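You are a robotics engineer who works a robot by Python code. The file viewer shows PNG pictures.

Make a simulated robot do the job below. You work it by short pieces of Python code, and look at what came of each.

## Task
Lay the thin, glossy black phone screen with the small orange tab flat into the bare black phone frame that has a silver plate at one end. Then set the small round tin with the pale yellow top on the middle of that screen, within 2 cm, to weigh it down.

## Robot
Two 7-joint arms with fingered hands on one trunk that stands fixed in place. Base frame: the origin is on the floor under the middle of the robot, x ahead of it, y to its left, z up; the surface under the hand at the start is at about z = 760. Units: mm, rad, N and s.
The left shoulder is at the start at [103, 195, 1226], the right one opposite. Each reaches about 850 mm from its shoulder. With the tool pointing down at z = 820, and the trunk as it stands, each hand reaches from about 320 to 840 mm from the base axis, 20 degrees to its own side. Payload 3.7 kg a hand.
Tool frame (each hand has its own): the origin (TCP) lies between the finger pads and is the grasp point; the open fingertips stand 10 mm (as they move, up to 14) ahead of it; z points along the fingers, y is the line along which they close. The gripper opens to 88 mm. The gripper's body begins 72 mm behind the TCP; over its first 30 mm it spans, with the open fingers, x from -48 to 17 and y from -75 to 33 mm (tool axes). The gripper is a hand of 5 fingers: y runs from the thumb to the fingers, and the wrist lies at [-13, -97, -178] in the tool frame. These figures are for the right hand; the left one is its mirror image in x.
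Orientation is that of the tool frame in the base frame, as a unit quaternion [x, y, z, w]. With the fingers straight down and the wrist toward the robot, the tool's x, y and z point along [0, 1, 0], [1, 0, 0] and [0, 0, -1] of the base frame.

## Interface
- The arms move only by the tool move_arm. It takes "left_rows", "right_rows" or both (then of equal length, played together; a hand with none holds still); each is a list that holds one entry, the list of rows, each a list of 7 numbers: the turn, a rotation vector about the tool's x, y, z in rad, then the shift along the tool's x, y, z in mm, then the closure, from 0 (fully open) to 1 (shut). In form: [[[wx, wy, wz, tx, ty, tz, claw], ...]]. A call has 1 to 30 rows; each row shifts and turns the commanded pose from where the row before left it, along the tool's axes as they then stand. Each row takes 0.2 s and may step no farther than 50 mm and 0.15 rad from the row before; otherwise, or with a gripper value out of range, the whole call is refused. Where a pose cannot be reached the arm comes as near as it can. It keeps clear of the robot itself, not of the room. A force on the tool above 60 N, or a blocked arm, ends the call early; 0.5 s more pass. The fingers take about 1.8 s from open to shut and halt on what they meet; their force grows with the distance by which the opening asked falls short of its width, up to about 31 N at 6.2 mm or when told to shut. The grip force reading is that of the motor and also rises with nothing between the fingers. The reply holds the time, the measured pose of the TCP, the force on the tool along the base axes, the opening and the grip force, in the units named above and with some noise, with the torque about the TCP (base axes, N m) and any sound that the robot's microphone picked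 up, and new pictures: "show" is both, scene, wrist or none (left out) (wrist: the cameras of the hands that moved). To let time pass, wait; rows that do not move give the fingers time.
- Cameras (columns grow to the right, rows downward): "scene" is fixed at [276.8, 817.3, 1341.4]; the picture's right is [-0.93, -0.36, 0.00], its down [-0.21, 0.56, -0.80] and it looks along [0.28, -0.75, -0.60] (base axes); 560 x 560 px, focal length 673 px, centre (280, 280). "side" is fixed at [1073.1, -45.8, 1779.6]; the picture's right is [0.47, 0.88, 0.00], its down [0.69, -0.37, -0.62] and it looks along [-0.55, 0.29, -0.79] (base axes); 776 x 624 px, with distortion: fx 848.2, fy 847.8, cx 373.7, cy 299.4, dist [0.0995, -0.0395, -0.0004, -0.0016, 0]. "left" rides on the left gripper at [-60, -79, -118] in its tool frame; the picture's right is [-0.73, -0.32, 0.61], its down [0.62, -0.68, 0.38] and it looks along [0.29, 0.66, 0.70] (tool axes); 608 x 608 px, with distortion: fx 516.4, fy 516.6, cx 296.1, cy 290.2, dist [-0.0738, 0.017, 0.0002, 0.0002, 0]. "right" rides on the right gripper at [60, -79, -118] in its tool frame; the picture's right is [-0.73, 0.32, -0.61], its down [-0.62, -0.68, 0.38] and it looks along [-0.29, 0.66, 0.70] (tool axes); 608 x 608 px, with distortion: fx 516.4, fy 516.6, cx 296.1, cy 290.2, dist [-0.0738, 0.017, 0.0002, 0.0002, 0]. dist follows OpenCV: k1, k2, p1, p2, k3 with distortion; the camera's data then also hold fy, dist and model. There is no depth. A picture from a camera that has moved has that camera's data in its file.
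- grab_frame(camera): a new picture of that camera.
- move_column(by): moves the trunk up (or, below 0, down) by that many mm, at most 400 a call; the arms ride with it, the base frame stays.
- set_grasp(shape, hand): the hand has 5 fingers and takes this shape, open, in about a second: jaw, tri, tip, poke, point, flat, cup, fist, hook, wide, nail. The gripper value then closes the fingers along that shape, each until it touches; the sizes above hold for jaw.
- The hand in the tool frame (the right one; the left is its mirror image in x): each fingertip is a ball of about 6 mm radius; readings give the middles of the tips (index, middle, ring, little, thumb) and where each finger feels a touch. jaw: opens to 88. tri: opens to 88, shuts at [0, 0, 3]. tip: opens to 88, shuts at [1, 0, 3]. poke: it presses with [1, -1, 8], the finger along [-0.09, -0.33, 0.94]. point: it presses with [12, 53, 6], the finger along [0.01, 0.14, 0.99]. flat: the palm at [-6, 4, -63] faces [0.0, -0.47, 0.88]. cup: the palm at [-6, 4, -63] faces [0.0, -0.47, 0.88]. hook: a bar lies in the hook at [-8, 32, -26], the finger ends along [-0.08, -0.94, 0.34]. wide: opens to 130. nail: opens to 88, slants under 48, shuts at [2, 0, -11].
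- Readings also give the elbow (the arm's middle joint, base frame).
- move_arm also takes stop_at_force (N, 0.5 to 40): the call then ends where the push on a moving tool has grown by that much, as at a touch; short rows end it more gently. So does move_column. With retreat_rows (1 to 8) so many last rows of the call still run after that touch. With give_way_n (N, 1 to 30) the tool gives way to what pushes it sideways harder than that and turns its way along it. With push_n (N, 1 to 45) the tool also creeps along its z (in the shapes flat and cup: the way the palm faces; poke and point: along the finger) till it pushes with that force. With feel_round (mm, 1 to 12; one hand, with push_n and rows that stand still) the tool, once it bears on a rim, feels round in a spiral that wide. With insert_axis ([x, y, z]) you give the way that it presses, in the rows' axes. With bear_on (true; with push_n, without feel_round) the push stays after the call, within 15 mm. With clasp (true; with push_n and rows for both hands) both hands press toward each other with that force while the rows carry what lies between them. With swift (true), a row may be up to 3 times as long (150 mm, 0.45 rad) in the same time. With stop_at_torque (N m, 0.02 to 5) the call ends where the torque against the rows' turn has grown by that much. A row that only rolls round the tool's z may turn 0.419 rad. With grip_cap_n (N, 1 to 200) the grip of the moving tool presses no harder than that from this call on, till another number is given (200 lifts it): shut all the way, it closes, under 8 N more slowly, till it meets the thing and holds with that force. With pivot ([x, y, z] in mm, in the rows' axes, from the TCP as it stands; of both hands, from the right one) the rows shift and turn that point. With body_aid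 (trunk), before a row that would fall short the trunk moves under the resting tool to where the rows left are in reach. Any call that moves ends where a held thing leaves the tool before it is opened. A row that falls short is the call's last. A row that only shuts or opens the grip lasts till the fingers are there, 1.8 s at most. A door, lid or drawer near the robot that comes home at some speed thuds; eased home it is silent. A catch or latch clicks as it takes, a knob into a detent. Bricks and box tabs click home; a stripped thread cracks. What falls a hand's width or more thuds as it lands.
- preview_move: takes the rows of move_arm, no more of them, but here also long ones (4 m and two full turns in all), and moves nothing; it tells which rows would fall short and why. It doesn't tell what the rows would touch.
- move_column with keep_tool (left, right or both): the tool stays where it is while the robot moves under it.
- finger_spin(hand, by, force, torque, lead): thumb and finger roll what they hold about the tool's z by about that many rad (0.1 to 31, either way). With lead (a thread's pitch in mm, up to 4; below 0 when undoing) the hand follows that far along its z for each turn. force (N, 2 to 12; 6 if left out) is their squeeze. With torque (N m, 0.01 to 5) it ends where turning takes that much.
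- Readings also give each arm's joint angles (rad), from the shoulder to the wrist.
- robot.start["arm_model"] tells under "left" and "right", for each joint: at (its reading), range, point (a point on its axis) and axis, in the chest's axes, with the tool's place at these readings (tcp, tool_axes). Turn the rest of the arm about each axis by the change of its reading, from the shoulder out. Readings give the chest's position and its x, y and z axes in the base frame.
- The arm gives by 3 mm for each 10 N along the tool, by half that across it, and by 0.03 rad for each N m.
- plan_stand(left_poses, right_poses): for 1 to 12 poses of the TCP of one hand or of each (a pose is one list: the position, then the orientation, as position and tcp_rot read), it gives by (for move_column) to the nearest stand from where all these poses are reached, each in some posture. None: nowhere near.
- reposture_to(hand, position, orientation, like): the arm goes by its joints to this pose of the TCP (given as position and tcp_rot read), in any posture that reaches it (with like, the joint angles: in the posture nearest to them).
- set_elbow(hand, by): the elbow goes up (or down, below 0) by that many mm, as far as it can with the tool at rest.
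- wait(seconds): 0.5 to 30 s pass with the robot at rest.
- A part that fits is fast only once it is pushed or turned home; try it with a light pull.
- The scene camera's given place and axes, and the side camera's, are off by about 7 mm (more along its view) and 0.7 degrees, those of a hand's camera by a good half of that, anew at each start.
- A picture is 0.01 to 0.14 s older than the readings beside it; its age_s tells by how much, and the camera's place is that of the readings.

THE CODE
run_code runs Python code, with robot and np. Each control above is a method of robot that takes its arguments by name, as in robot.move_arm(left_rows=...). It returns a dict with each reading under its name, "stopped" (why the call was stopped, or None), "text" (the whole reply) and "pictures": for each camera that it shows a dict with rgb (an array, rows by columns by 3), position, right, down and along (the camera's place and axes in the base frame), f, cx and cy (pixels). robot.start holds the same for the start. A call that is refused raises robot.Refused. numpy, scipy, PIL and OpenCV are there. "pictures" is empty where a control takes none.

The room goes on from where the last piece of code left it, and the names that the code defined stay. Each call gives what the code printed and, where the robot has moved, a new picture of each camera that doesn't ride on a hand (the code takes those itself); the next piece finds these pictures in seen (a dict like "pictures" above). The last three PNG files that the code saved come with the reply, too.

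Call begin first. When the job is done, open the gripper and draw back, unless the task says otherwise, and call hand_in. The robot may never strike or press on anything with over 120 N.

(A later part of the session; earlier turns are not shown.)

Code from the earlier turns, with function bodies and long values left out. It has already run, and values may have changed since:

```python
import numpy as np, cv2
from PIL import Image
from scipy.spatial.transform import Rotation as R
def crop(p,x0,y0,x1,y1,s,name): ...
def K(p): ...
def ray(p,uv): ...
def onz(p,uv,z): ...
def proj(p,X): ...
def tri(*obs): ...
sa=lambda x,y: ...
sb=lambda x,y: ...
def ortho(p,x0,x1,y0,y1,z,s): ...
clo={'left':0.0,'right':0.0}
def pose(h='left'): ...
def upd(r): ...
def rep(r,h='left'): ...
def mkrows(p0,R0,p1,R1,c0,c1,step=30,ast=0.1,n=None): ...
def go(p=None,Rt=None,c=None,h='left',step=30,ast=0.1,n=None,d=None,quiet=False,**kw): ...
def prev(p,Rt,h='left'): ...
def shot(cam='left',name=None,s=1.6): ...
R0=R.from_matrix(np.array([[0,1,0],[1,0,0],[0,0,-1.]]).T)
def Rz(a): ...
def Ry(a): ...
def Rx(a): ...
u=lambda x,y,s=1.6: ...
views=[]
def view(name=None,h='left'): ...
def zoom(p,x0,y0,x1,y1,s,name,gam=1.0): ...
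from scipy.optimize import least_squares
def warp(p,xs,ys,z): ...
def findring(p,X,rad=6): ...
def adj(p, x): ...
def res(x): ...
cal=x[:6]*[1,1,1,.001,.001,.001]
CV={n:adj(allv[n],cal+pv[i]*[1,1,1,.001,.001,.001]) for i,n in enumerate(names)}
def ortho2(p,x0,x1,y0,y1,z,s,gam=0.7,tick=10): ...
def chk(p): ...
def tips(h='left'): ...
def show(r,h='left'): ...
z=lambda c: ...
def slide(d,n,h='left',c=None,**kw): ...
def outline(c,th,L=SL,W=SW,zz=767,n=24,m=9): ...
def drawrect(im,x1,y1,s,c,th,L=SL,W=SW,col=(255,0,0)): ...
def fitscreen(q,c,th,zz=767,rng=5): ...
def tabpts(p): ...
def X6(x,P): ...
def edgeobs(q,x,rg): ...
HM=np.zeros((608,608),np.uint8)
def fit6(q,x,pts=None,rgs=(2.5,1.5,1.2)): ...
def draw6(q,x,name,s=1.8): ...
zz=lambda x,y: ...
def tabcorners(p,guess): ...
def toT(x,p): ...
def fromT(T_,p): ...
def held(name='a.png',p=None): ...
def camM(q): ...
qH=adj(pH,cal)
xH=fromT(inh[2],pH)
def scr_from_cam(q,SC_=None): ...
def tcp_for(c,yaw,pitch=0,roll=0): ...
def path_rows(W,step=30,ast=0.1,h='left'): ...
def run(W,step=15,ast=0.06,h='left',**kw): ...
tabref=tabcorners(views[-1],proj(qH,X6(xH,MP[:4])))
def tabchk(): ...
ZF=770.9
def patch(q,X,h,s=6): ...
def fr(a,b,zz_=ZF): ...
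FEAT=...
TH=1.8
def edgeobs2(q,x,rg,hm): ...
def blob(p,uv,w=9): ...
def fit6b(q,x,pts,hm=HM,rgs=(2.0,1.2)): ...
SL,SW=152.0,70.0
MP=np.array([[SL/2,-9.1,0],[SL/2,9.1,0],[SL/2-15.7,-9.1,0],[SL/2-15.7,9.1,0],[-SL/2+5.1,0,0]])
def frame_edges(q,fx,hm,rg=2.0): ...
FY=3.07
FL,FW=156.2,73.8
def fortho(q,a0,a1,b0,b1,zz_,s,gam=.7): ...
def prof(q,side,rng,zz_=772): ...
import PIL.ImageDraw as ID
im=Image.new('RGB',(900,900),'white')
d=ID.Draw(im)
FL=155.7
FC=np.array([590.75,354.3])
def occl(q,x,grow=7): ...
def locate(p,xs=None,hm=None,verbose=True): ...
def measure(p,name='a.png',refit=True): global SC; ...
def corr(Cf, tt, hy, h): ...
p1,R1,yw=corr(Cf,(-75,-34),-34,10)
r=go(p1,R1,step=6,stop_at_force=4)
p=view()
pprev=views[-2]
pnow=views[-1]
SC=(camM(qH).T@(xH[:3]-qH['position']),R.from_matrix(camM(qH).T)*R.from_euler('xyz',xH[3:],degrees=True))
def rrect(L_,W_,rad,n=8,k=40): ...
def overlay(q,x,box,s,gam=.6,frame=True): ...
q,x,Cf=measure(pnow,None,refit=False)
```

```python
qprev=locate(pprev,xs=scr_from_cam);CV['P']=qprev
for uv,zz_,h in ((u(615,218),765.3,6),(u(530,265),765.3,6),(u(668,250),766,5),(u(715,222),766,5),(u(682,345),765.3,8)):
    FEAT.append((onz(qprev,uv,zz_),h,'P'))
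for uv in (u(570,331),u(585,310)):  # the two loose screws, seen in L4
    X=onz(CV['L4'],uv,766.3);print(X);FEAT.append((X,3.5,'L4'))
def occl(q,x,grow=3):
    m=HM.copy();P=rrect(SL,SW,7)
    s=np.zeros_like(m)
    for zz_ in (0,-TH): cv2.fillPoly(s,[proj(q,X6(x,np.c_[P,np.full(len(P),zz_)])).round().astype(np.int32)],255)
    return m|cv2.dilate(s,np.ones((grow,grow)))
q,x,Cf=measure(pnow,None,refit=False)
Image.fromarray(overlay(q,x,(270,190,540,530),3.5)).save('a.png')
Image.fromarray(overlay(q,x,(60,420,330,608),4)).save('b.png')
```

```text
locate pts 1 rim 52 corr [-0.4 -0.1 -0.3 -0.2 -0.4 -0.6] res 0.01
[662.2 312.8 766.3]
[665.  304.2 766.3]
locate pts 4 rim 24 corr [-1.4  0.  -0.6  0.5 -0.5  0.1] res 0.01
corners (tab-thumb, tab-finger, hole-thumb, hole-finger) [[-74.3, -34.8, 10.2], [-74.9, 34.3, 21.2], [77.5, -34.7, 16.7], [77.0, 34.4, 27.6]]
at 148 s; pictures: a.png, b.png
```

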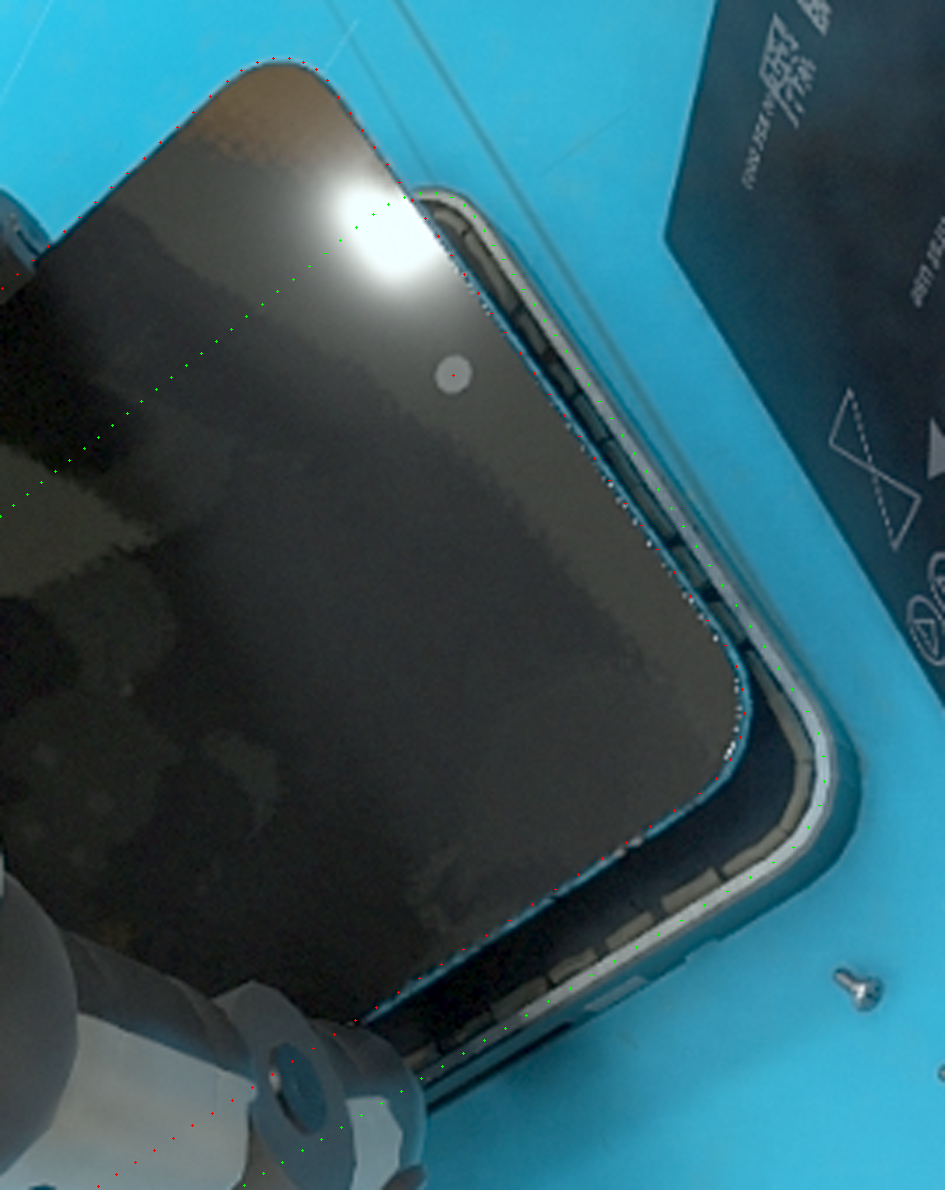

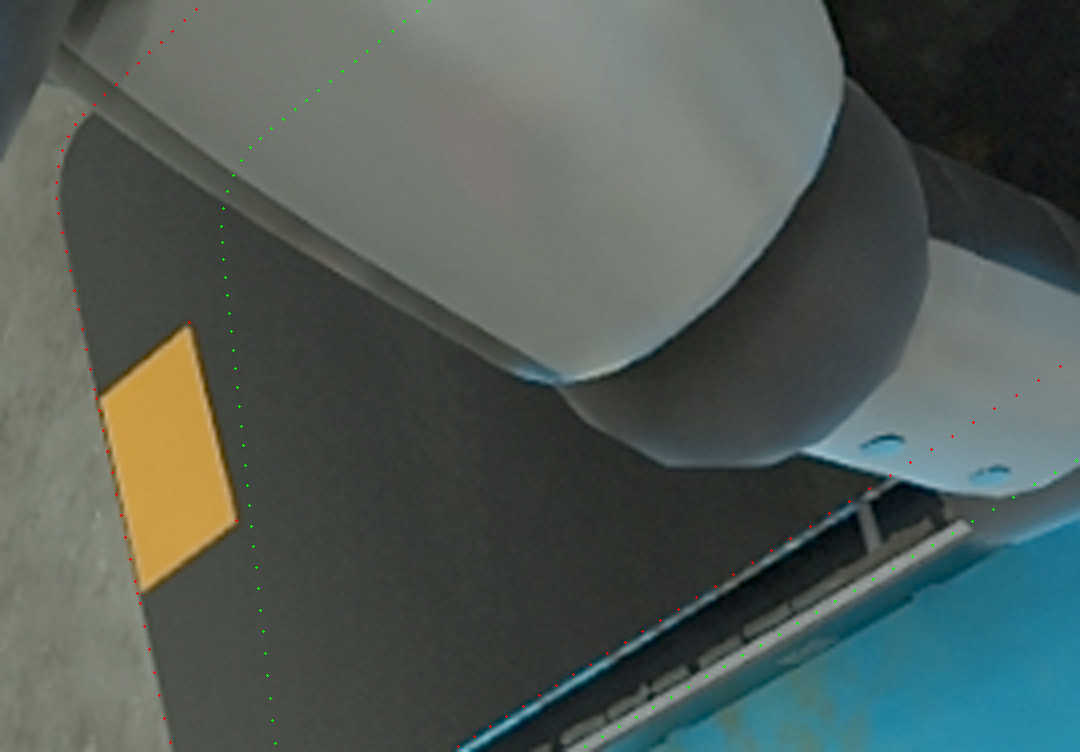

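```python
def step(d,rv=(0,0,0),n=2,h='left',**kw):
    # shift d and turn rv (deg), both in the frame's axes, relative to the commanded pose
    p0,Ra=pose(h);D_=Rz(FY).apply(np.array(d,float));Rr=R.from_rotvec(Rz(FY).apply(np.radians(np.array(rv,float))))
    r=upd(robot.move_arm(**{h+'_rows':[mkrows(p0,Ra,p0+D_,Rr*Ra,clo[h],clo[h],n=n)]},**kw));return r
def meas2(name='a.png'):
    p=view();g=tabcorners(p,tabref);print('tab px',(g-tabcorners(pprev,tabref)).mean(0))
    q,x,Cf=measure(p,None,refit=False)
    if name: Image.fromarray(overlay(q,x,(50,180,580,608),2.2)).save(name)
    return q,x,Cf
r=step([0,0.6,-2],[0,-2.5,0],n=4,stop_at_force=3);show(r)
q,x,Cf=meas2()
```

```text
t 149.2 stop None pos [625.7, 355.3, 784.5] q [-0.041, 0.999, 0.0, 0.022] F [-1.0, 0.3, 0.0] w 58.2 g 6.7
   tips [[-6.6, 36.3, 3.6], [6.6, 30.2, 3.2], [21.7, -4.3, -54.8], [31.8, -5.0, -59.6], [-0.6, -37.4, 2.3]] 
   touch [[-6.7, 35.9, -8.5], [6.8, 36.3, -8.7], None, None, [-0.5, -34.0, 0.5]] meanF None T [-0.01, 0.02, -0.02]
tab px [ 0.1 -0. ]
locate pts 4 rim 35 corr [-1.  -0.4  0.3  1.  -0.2  1.1] res 0.01
corners (tab-thumb, tab-finger, hole-thumb, hole-finger) [[-74.3, -33.6, 3.8], [-75.3, 35.5, 15.2], [77.2, -33.5, 16.6], [76.2, 35.6, 27.9]]
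at 150 s; pictures: scene, side, a.png
```

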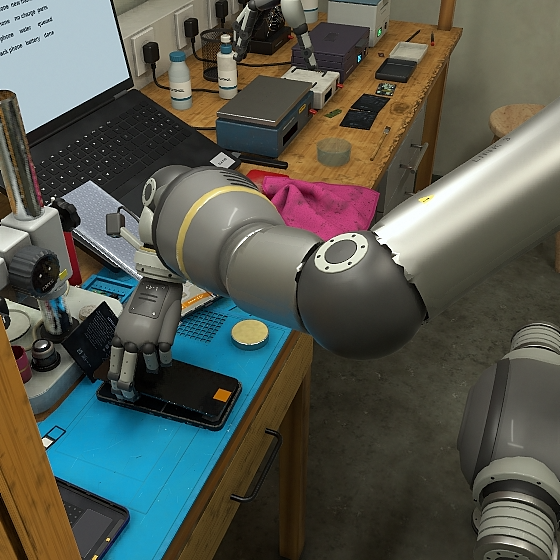

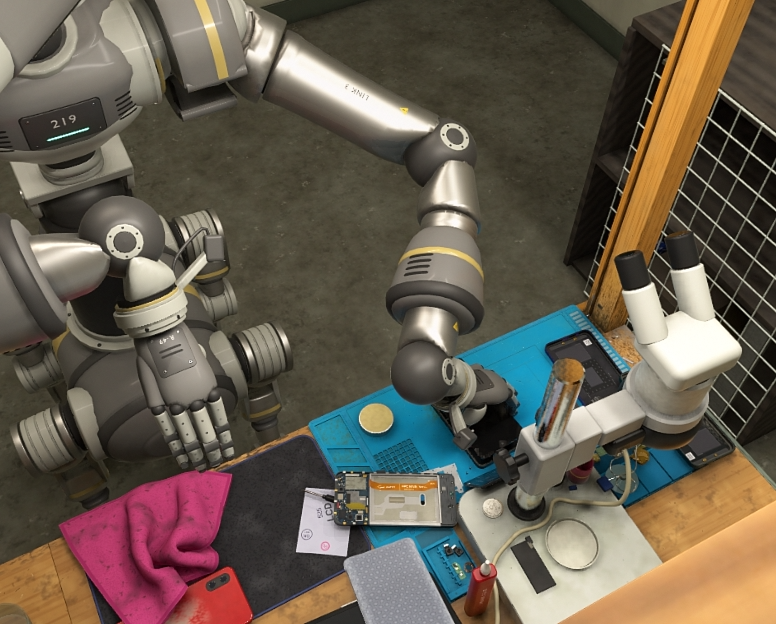

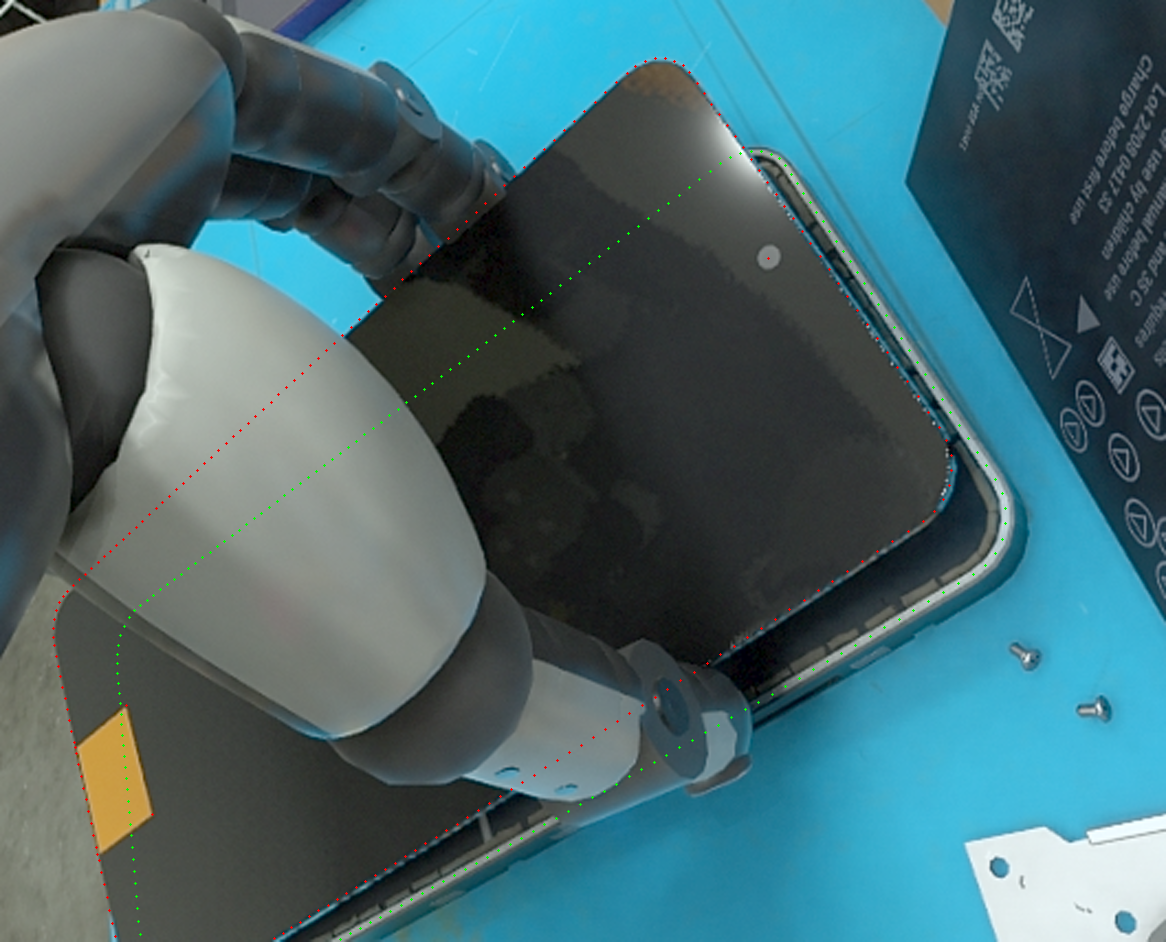

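```python
r=step([0,0,-5],n=5,stop_at_force=2);show(r)
q,x,Cf=meas2()
zoom(seen['scene'],80,340,260,440,6,'b.png',0.6)
```

```text
t 151.0 stop None pos [626.2, 355.5, 779.3] q [-0.041, 0.999, 0.0, 0.022] F [1.1, -0.1, -0.4] w 58.2 g 6.7
   tips [[-6.6, 36.3, 3.6], [6.6, 30.2, 3.2], [21.7, -4.3, -54.8], [31.8, -5.0, -59.6], [-0.6, -37.4, 2.3]] 
   touch [[-7.1, 34.7, -8.6], [7.1, 35.4, -9.7], None, None, [-0.1, -34.1, 1.3]] meanF None T [-0.02, 0.0, -0.01]
tab px [-0.9 -0.1]
locate pts 4 rim 25 corr [-1.3 -0.7 -0.1  0.2 -0.5 -0.7] res 0.05
corners (tab-thumb, tab-finger, hole-thumb, hole-finger) [[-74.3, -33.1, -1.3], [-75.2, 36.0, 9.9], [77.1, -33.2, 11.6], [76.2, 35.9, 22.8]]
at 152 s; pictures: scene, side, a.png, b.png
```

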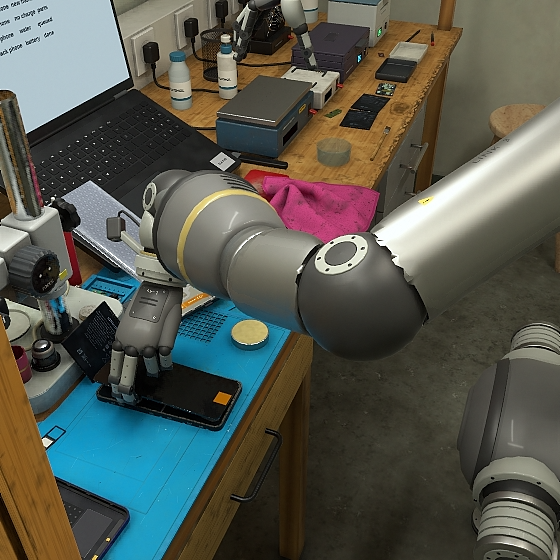

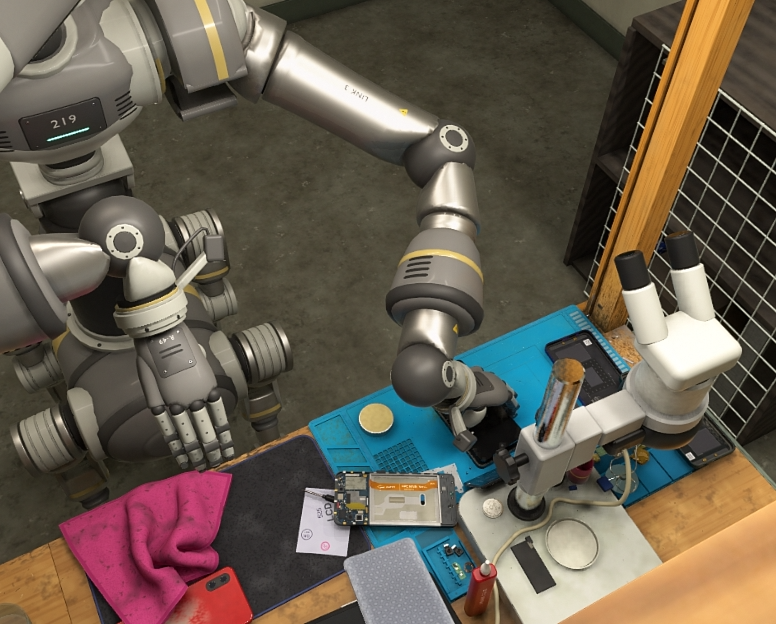

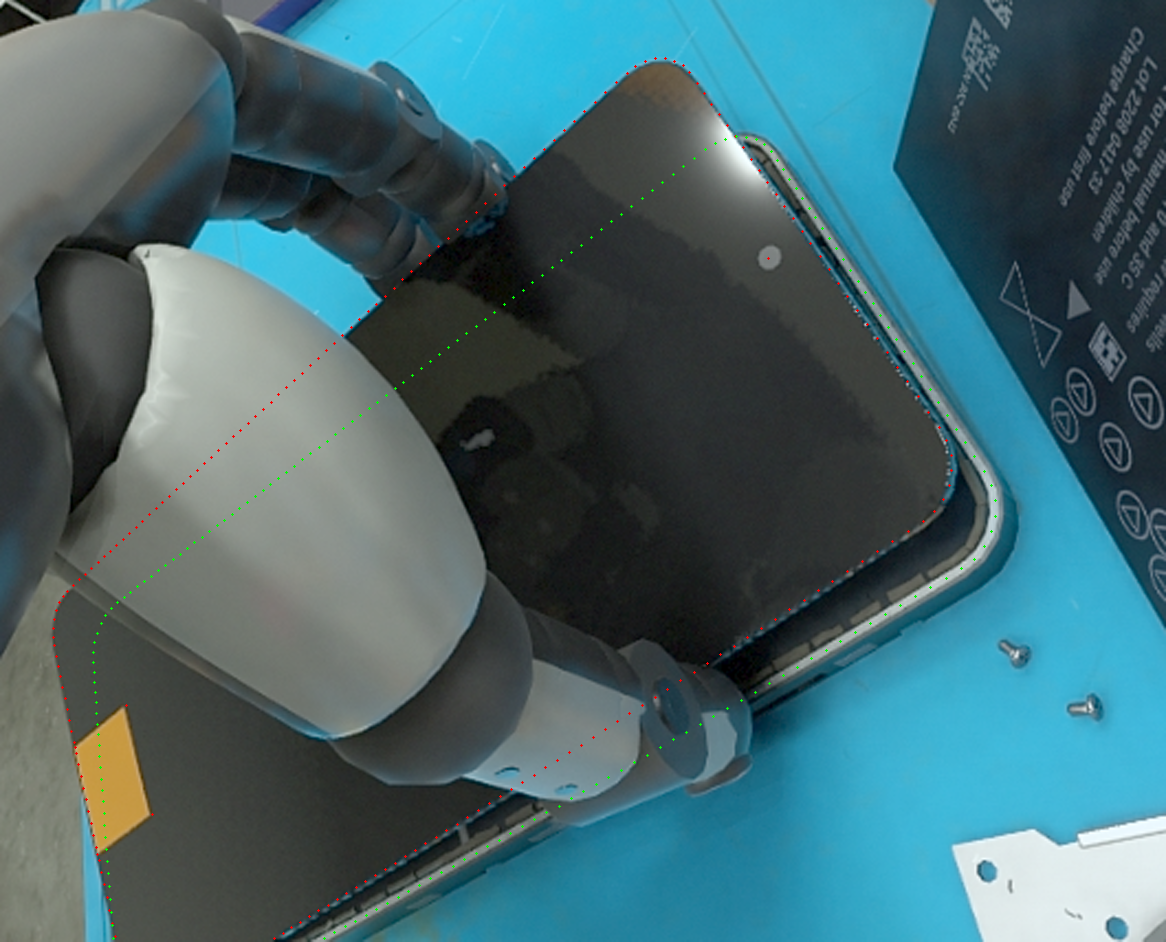

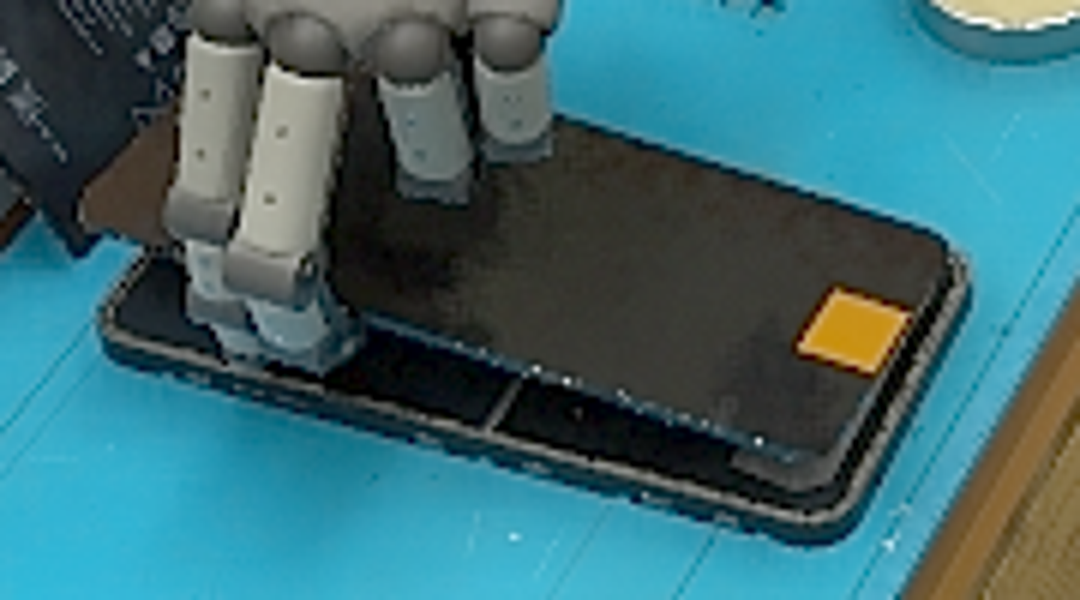

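```python
r=step([-1.7,-1.8,0],n=3,stop_at_force=2.5);show(r)
q,x,Cf=meas2()
zoom(seen['scene'],80,340,260,440,6,'b.png',0.6)
```

```text
t 152.3 stop None pos [624.1, 354.1, 778.9] q [-0.041, 0.999, 0.0, 0.022] F [0.0, 1.1, 0.0] w 57.3 g 7.0
   tips [[-6.3, 36.3, 2.7], [6.8, 30.3, 1.5], [21.7, -4.3, -54.8], [31.8, -5.0, -59.6], [-0.9, -36.9, 3.4]] 
   touch [[-7.1, 35.5, -10.2], [7.3, 36.4, -8.7], None, None, [-0.9, -34.0, 1.3]] meanF None T [0.0, 0.02, -0.05]
tab px [-2.1  1.3]
locate pts 4 rim 36 corr [-0.3 -0.8  0.   0.7 -1.8  2.7] res 0.46
corners (tab-thumb, tab-finger, hole-thumb, hole-finger) [[-76.9, -34.0, -1.9], [-77.7, 35.1, 9.5], [74.6, -34.2, 10.6], [73.8, 34.8, 22.0]]
at 153 s; pictures: scene, side, a.png, b.png
```

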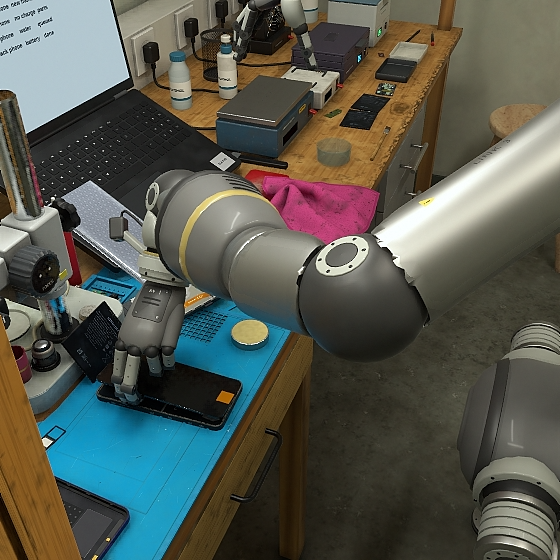

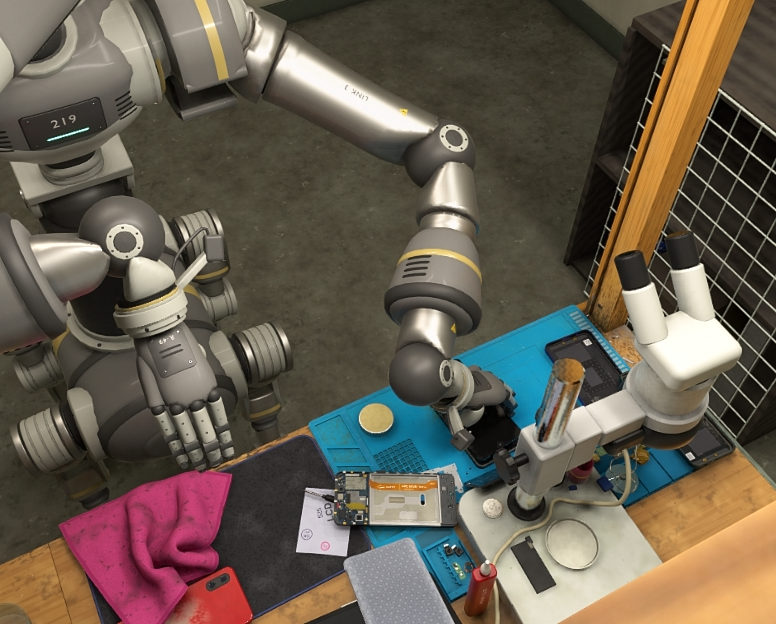

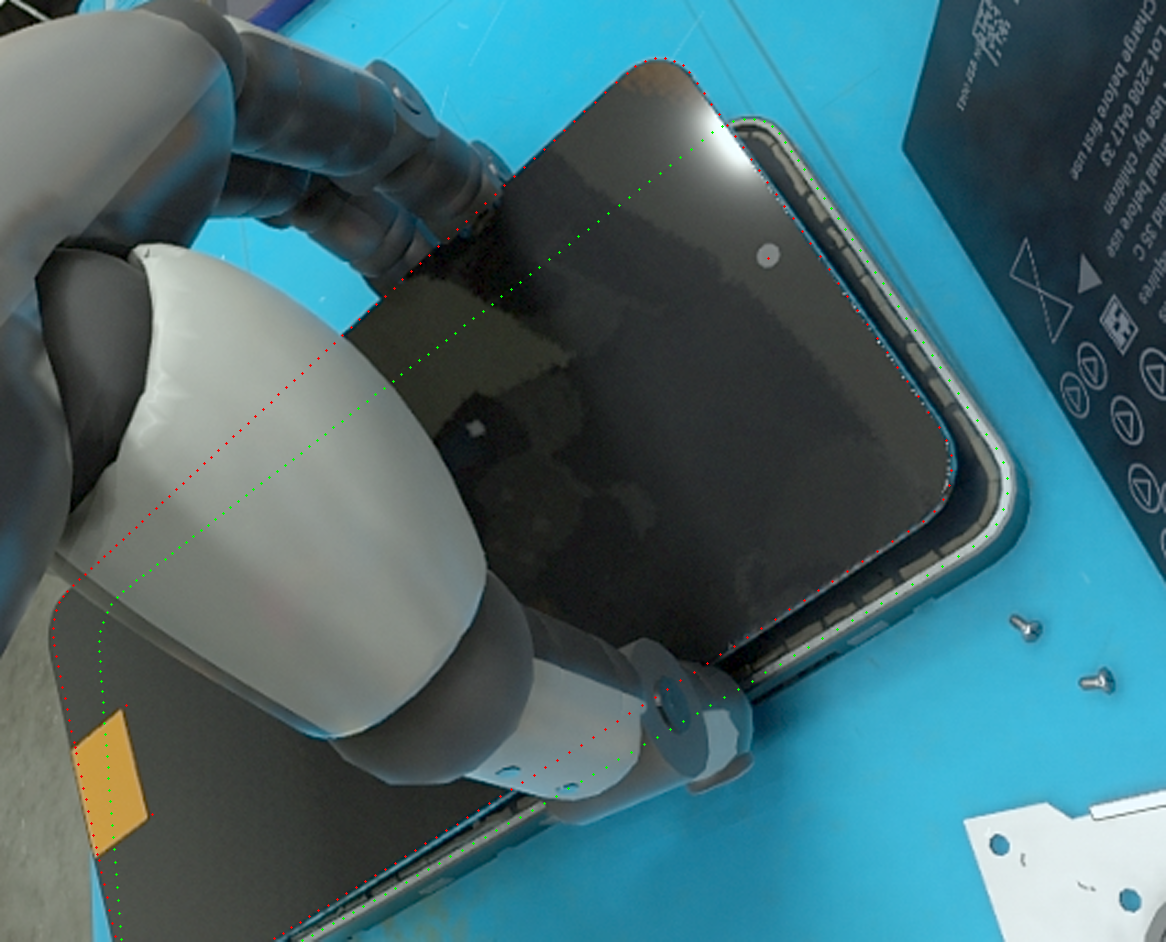

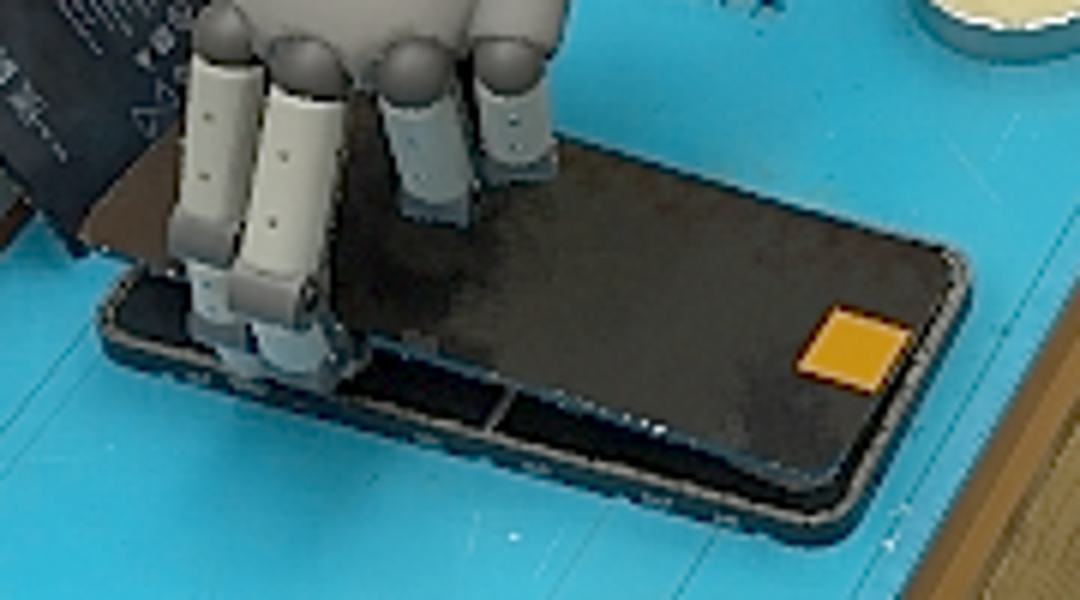

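```python
r=upd(robot.move_arm(left_rows=[[z(0.5)]*3],grip_cap_n=2)); show(r)
ims=[]
for c in (0.33,0.28,0.23,0.18,0.12):
    r=upd(robot.move_arm(left_rows=[[z(c),z(c)]])); clo['left']=c; show(r)
    ims.append(shot()['rgb'][150:,:560])
p=view();ims.append(p['rgb'][150:,:560])
Image.fromarray(np.vstack([np.hstack(ims[:3]),np.hstack(ims[3:])])).save('a.png')
zoom(shot('scene'),80,340,260,440,6,'b.png',0.6)
```

```text
t 153.9 stop None pos [622.7, 353.6, 778.5] q [-0.041, 0.999, 0.0, 0.022] F [-0.1, 0.5, 0.0] w 60.6 g 2.2
   tips [[-7.2, 36.1, 2.7], [7.2, 31.6, 3.4], [21.0, -4.2, -51.3], [30.3, -6.3, -56.3], [0.3, -38.3, 2.8]] 
   touch [[-7.2, 35.0, -9.4], [10.2, 32.8, 3.0], None, None, [0.2, -33.5, 0.6]] meanF [0.14, 0.02, -0.67] T [0.0, 0.02, 0.0]
t 154.8 stop None pos [622.8, 353.5, 778.3] q [-0.041, 0.999, 0.0, 0.022] F [-0.4, -0.2, -1.3] w 58.1 g 0.2
   tips [[-7.2, 36.1, 2.7], [6.7, 32.6, 3.5], [21.3, -6.1, -50.0], [31.1, -6.8, -54.0], [0.1, -38.5, 2.1]] 
   touch [[-8.0, 35.0, -10.4], None, None, None, [0.0, -34.6, 0.8]] meanF [0.07, -0.1, 0.04] T [-0.04, 0.0, -0.01]
t 155.9 stop None pos [622.7, 353.5, 778.5] q [-0.041, 0.999, 0.0, 0.022] F [-0.4, -0.2, 0.3] w 64.4 g 0.1
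   tips [[-7.2, 38.2, 4.3], [6.8, 35.1, 2.9], [20.6, -6.8, -49.6], [29.8, -6.8, -53.6], [-0.5, -41.7, 2.9]] 
   touch None meanF [0.32, -0.02, -0.23] T [-0.02, 0.02, 0.02]
t 156.9 stop None pos [622.7, 353.3, 778.8] q [-0.041, 0.999, 0.0, 0.022] F [0.0, -0.5, 0.3] w 66.3 g 0.0
   tips [[-6.9, 41.0, 3.0], [7.5, 37.2, 3.0], [20.6, -6.8, -49.6], [29.8, -6.8, -53.6], [-0.4, -42.1, 0.9]] 
   touch [None, [11.2, 38.0, 9.1], None, None, None] meanF [-0.1, -0.63, 0.31] T [-0.01, 0.02, 0.01]
t 157.8 stop None pos [622.7, 353.6, 778.5] q [-0.041, 0.999, 0.0, 0.022] F [0.4, 0.0, -0.2] w 71.4 g 0.0
   tips [[-7.1, 43.3, 2.8], [7.0, 44.1, 2.4], [20.8, -5.7, -47.1], [29.7, -6.9, -51.8], [-1.0, -42.4, 2.3]] 
   touch None meanF [0.08, -0.65, 0.14] T [0.0, -0.03, -0.03]
t 158.5 stop None pos [622.7, 353.6, 778.5] q [-0.041, 0.999, 0.0, 0.022] F [-0.5, -0.6, 0.8] w 76.9 g 0.0
   tips [[-7.0, 45.3, 2.5], [6.8, 45.0, 3.2], [20.8, -5.7, -47.1], [29.7, -6.9, -51.8], [0.4, -46.0, 1.2]] 
   touch None meanF [0.22, 0.12, -0.08] T [0.01, -0.01, -0.02]
at 159 s; pictures: scene, side, a.png, b.png
```

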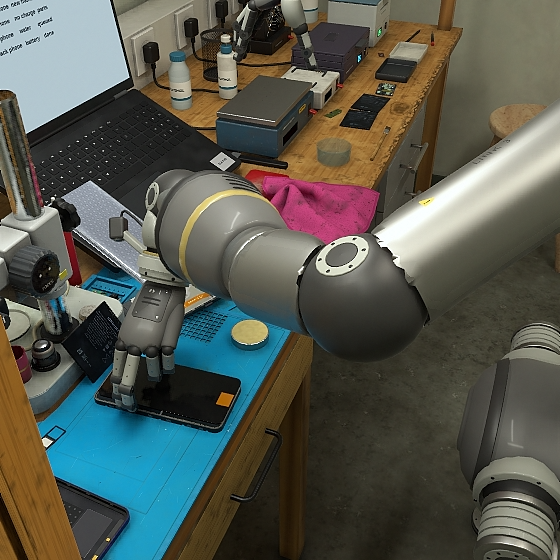

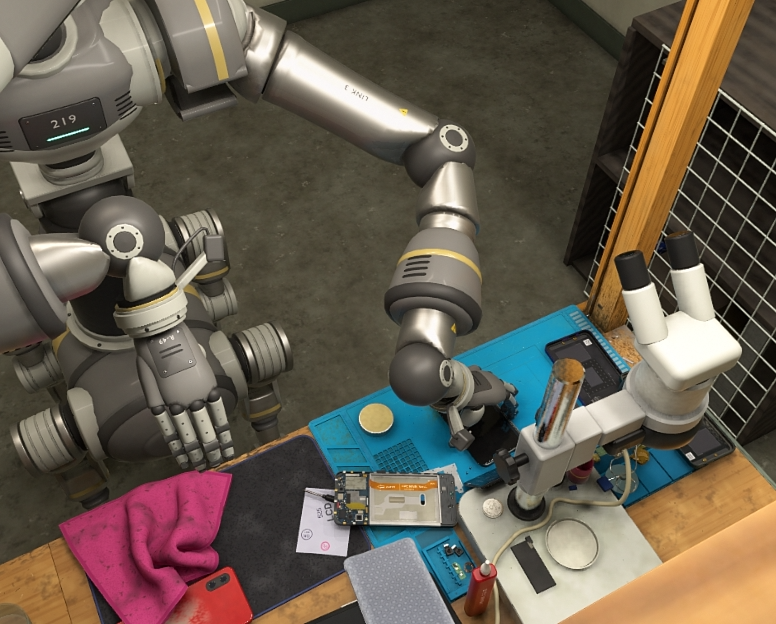

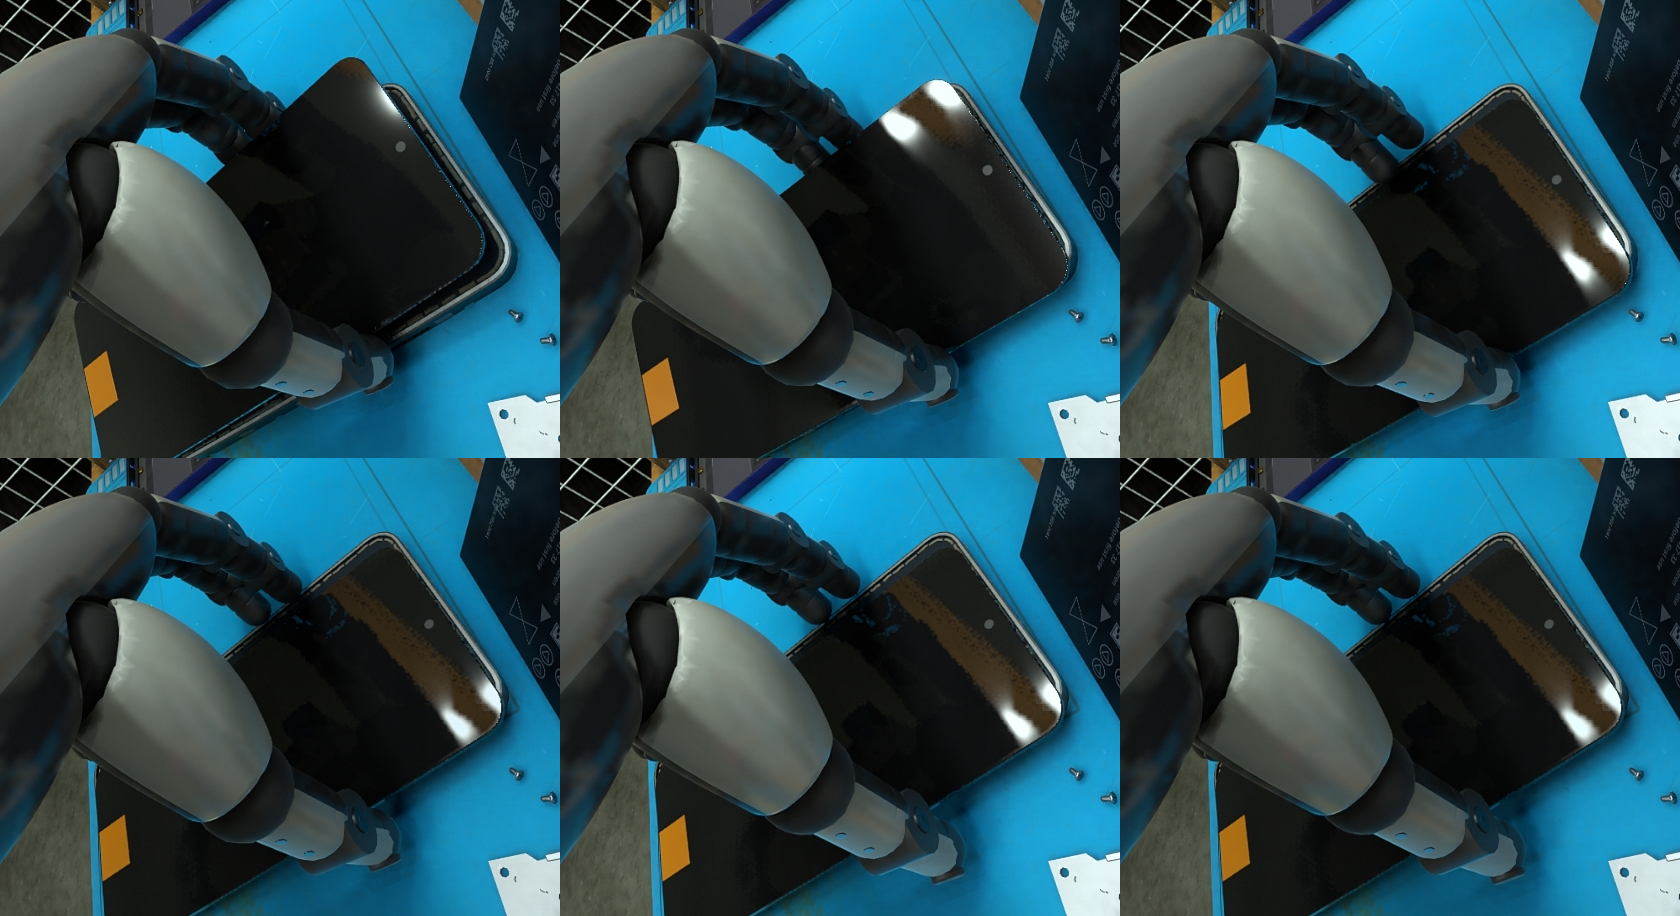

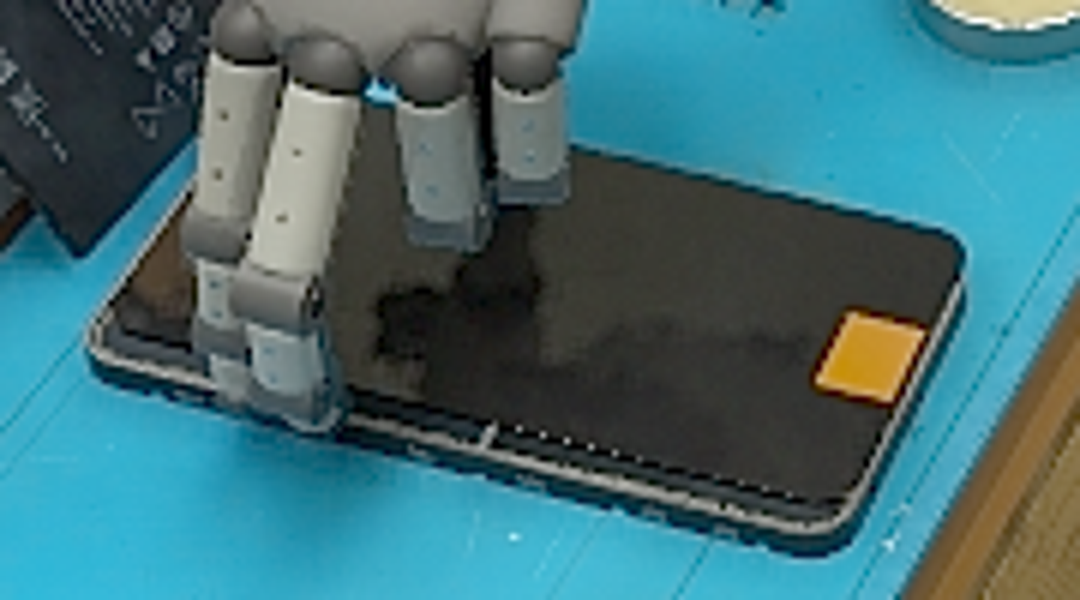

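```python
r=go(d=[0,0,12],step=4)
r=go(d=[-30,0,30],step=15)
M1=view()
r=run([([570,355,825],Rz(45)*R0),([550,365,830],R0)],step=20,ast=0.09);rep(r)
M2=view()
r=go([515,385,835],Rz(-25)*R0)
M3=view('a.png')
Image.fromarray(np.hstack([fortho(adj(m,cal),-88,88,-48,48,772.5,6) for m in (M2,M3)])).save('b.png')
```

```text
t 160.1 stop None pos [624.0, 353.5, 791.1] q [-0.041, 0.999, 0.0, 0.022] F [0.1, -0.2, 0.1] w 76.9 g 0.1
t 161.0 stop None pos [595.3, 352.7, 820.2] q [-0.041, 0.999, 0.0, 0.022] F [-0.6, 0.4, -0.3] w 76.9 g 0.2
t 165.8 stop None pos [548.7, 365.1, 831.0] q [0.707, 0.707, 0.001, 0.001] F [0.5, -0.1, -0.5] w 76.9 g 0.1
t 167.6 stop None pos [514.4, 385.5, 836.1] q [0.844, 0.536, 0.001, 0.001] F [-0.4, -0.2, 0.2] w 76.9 g 0.2
at 168 s; pictures: scene, side, a.png, b.png
```

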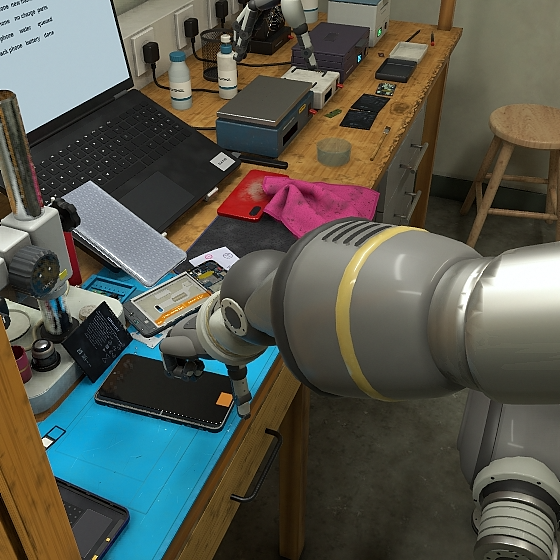

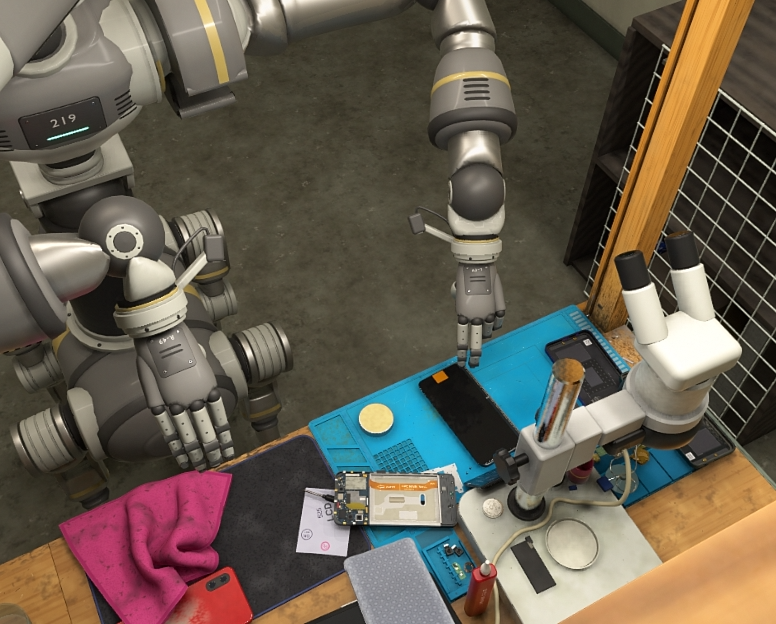

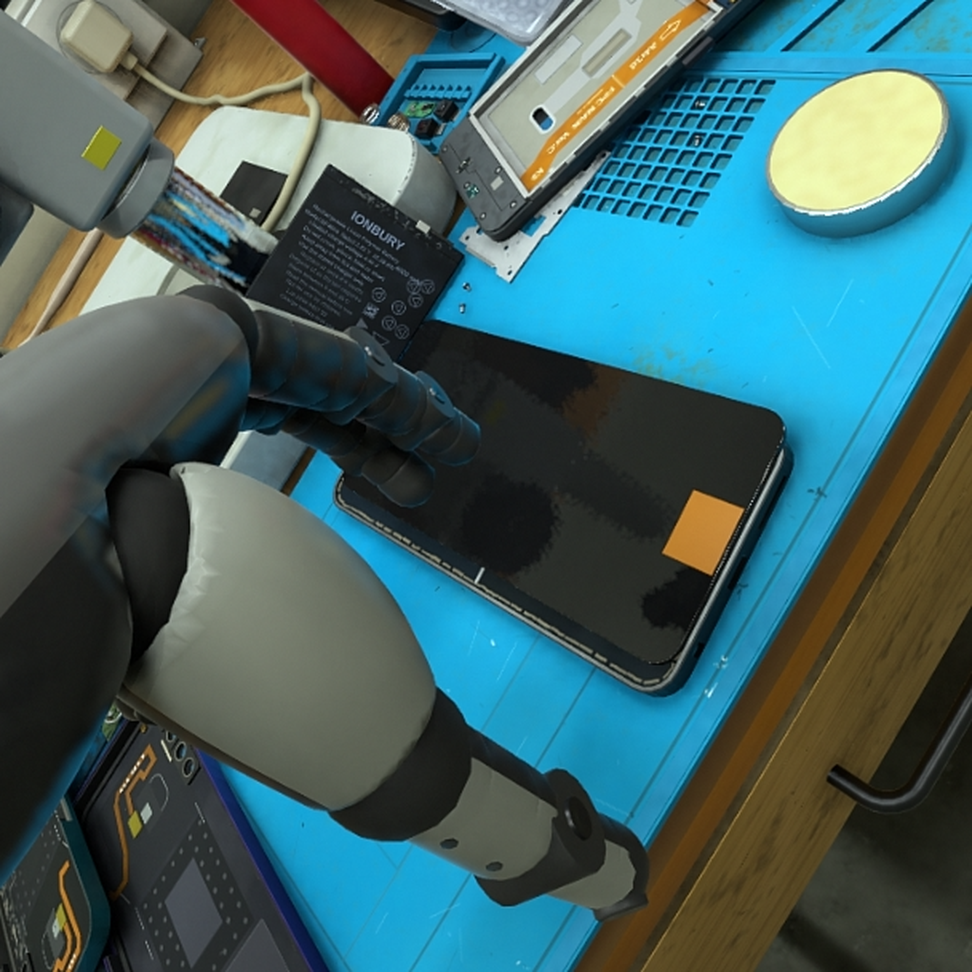

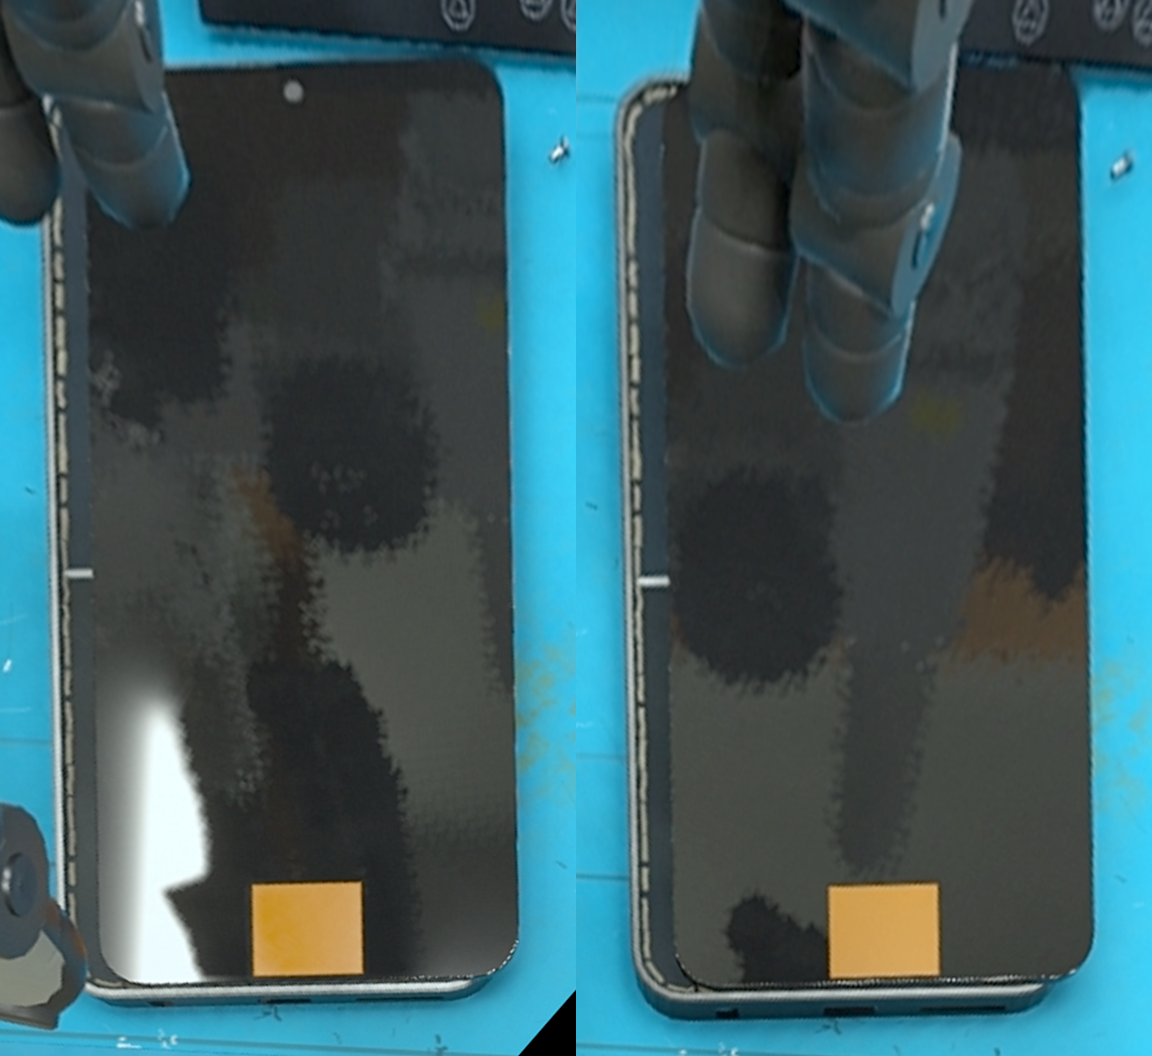

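```python
FY=4.2;FC=np.array([590.9,357.6])
RD=Rz(FY)*R0
r=go([571,362.6,795],RD,c=0.45,step=12)
r=go([571,362.6,786],RD,step=4,stop_at_force=3)
r=go(d=[0,0,-8],step=1,stop_at_force=2);show(r)
r=upd(robot.move_arm(left_rows=[[z(0.45)]*3],push_n=3));show(r)
N0=view()
r=slide(Rz(FY).apply([-0.8,3,0]),4,push_n=3);show(r)
N1=view('a.png')
Image.fromarray(np.hstack([fortho(adj(m,cal),-88,88,-48,48,772.5,6) for m in (N0,N1)])).save('b.png')
zoom(shot('scene'),80,340,260,440,6,'c.png',0.6)
```

```text
t 169.9 stop None pos [572.0, 361.5, 794.6] q [0.68, 0.733, 0.0, -0.001] F [-0.1, 1.1, -0.4] w 55.7 g 0.1
t 171.2 stop None pos [570.0, 363.8, 786.4] q [0.681, 0.732, 0.0, -0.001] F [-0.3, 0.2, 0.1] w 49.0 g 0.1
t 173.2 stop stopped in row 8 (left hand): the force on the tool changed by as much as was asked; the commanded pose now lies on the row's line, as far along as the tool got pos [569.9, 363.5, 781.0] q [0.68, 0.733, 0.0, -0.001] F [0.2, -0.1, -0.1] w 49.0 g 0.1
t 173.2 stop stopped in row 8 (left hand): the force on the tool changed by as much as was asked; the commanded pose now lies on the row's line, as far along as the tool got pos [569.9, 363.5, 781.0] q [0.68, 0.733, 0.0, -0.001] F [0.2, -0.1, -0.1] w 49.0 g 0.1
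   tips [[-6.8, 30.0, 2.8], [7.3, 29.8, 3.5], [20.5, -6.3, -47.1], [30.2, -6.3, -52.4], [0.6, -31.5, 2.8]] 
   touch None meanF None T [0.01, 0.01, 0.0]
t 174.1 stop None pos [572.6, 362.8, 780.7] q [0.681, 0.733, 0.001, 0.0] F [0.2, -0.3, 4.0] w 49.5 g 0.1
   tips [[-6.5, 30.2, 4.4], [7.3, 29.8, 3.5], [20.5, -6.3, -47.1], [30.2, -6.3, -52.4], [0.6, -31.5, 2.8]] 
   touch [[-11.7, 31.9, 9.5], [5.3, 30.3, 10.1], None, None, [-3.9, -34.2, 10.8]] meanF [-0.23, 0.23, 2.38] T [-0.01, -0.08, -0.01]
t 175.7 stop None pos [570.6, 365.3, 781.0] q [0.681, 0.732, 0.0, -0.001] F [-0.8, -1.2, 3.5] w 49.1 g 0.2
   tips [[-6.9, 30.5, 4.0], [7.3, 29.8, 3.5], [20.5, -6.3, -47.1], [30.2, -6.3, -52.4], [0.6, -31.5, 2.8]] 
   touch [[-11.3, 32.9, 9.9], None, None, None, None] meanF None T [-0.03, -0.1, -0.01]
at 176 s; pictures: scene, side, a.png, b.png, c.png
```

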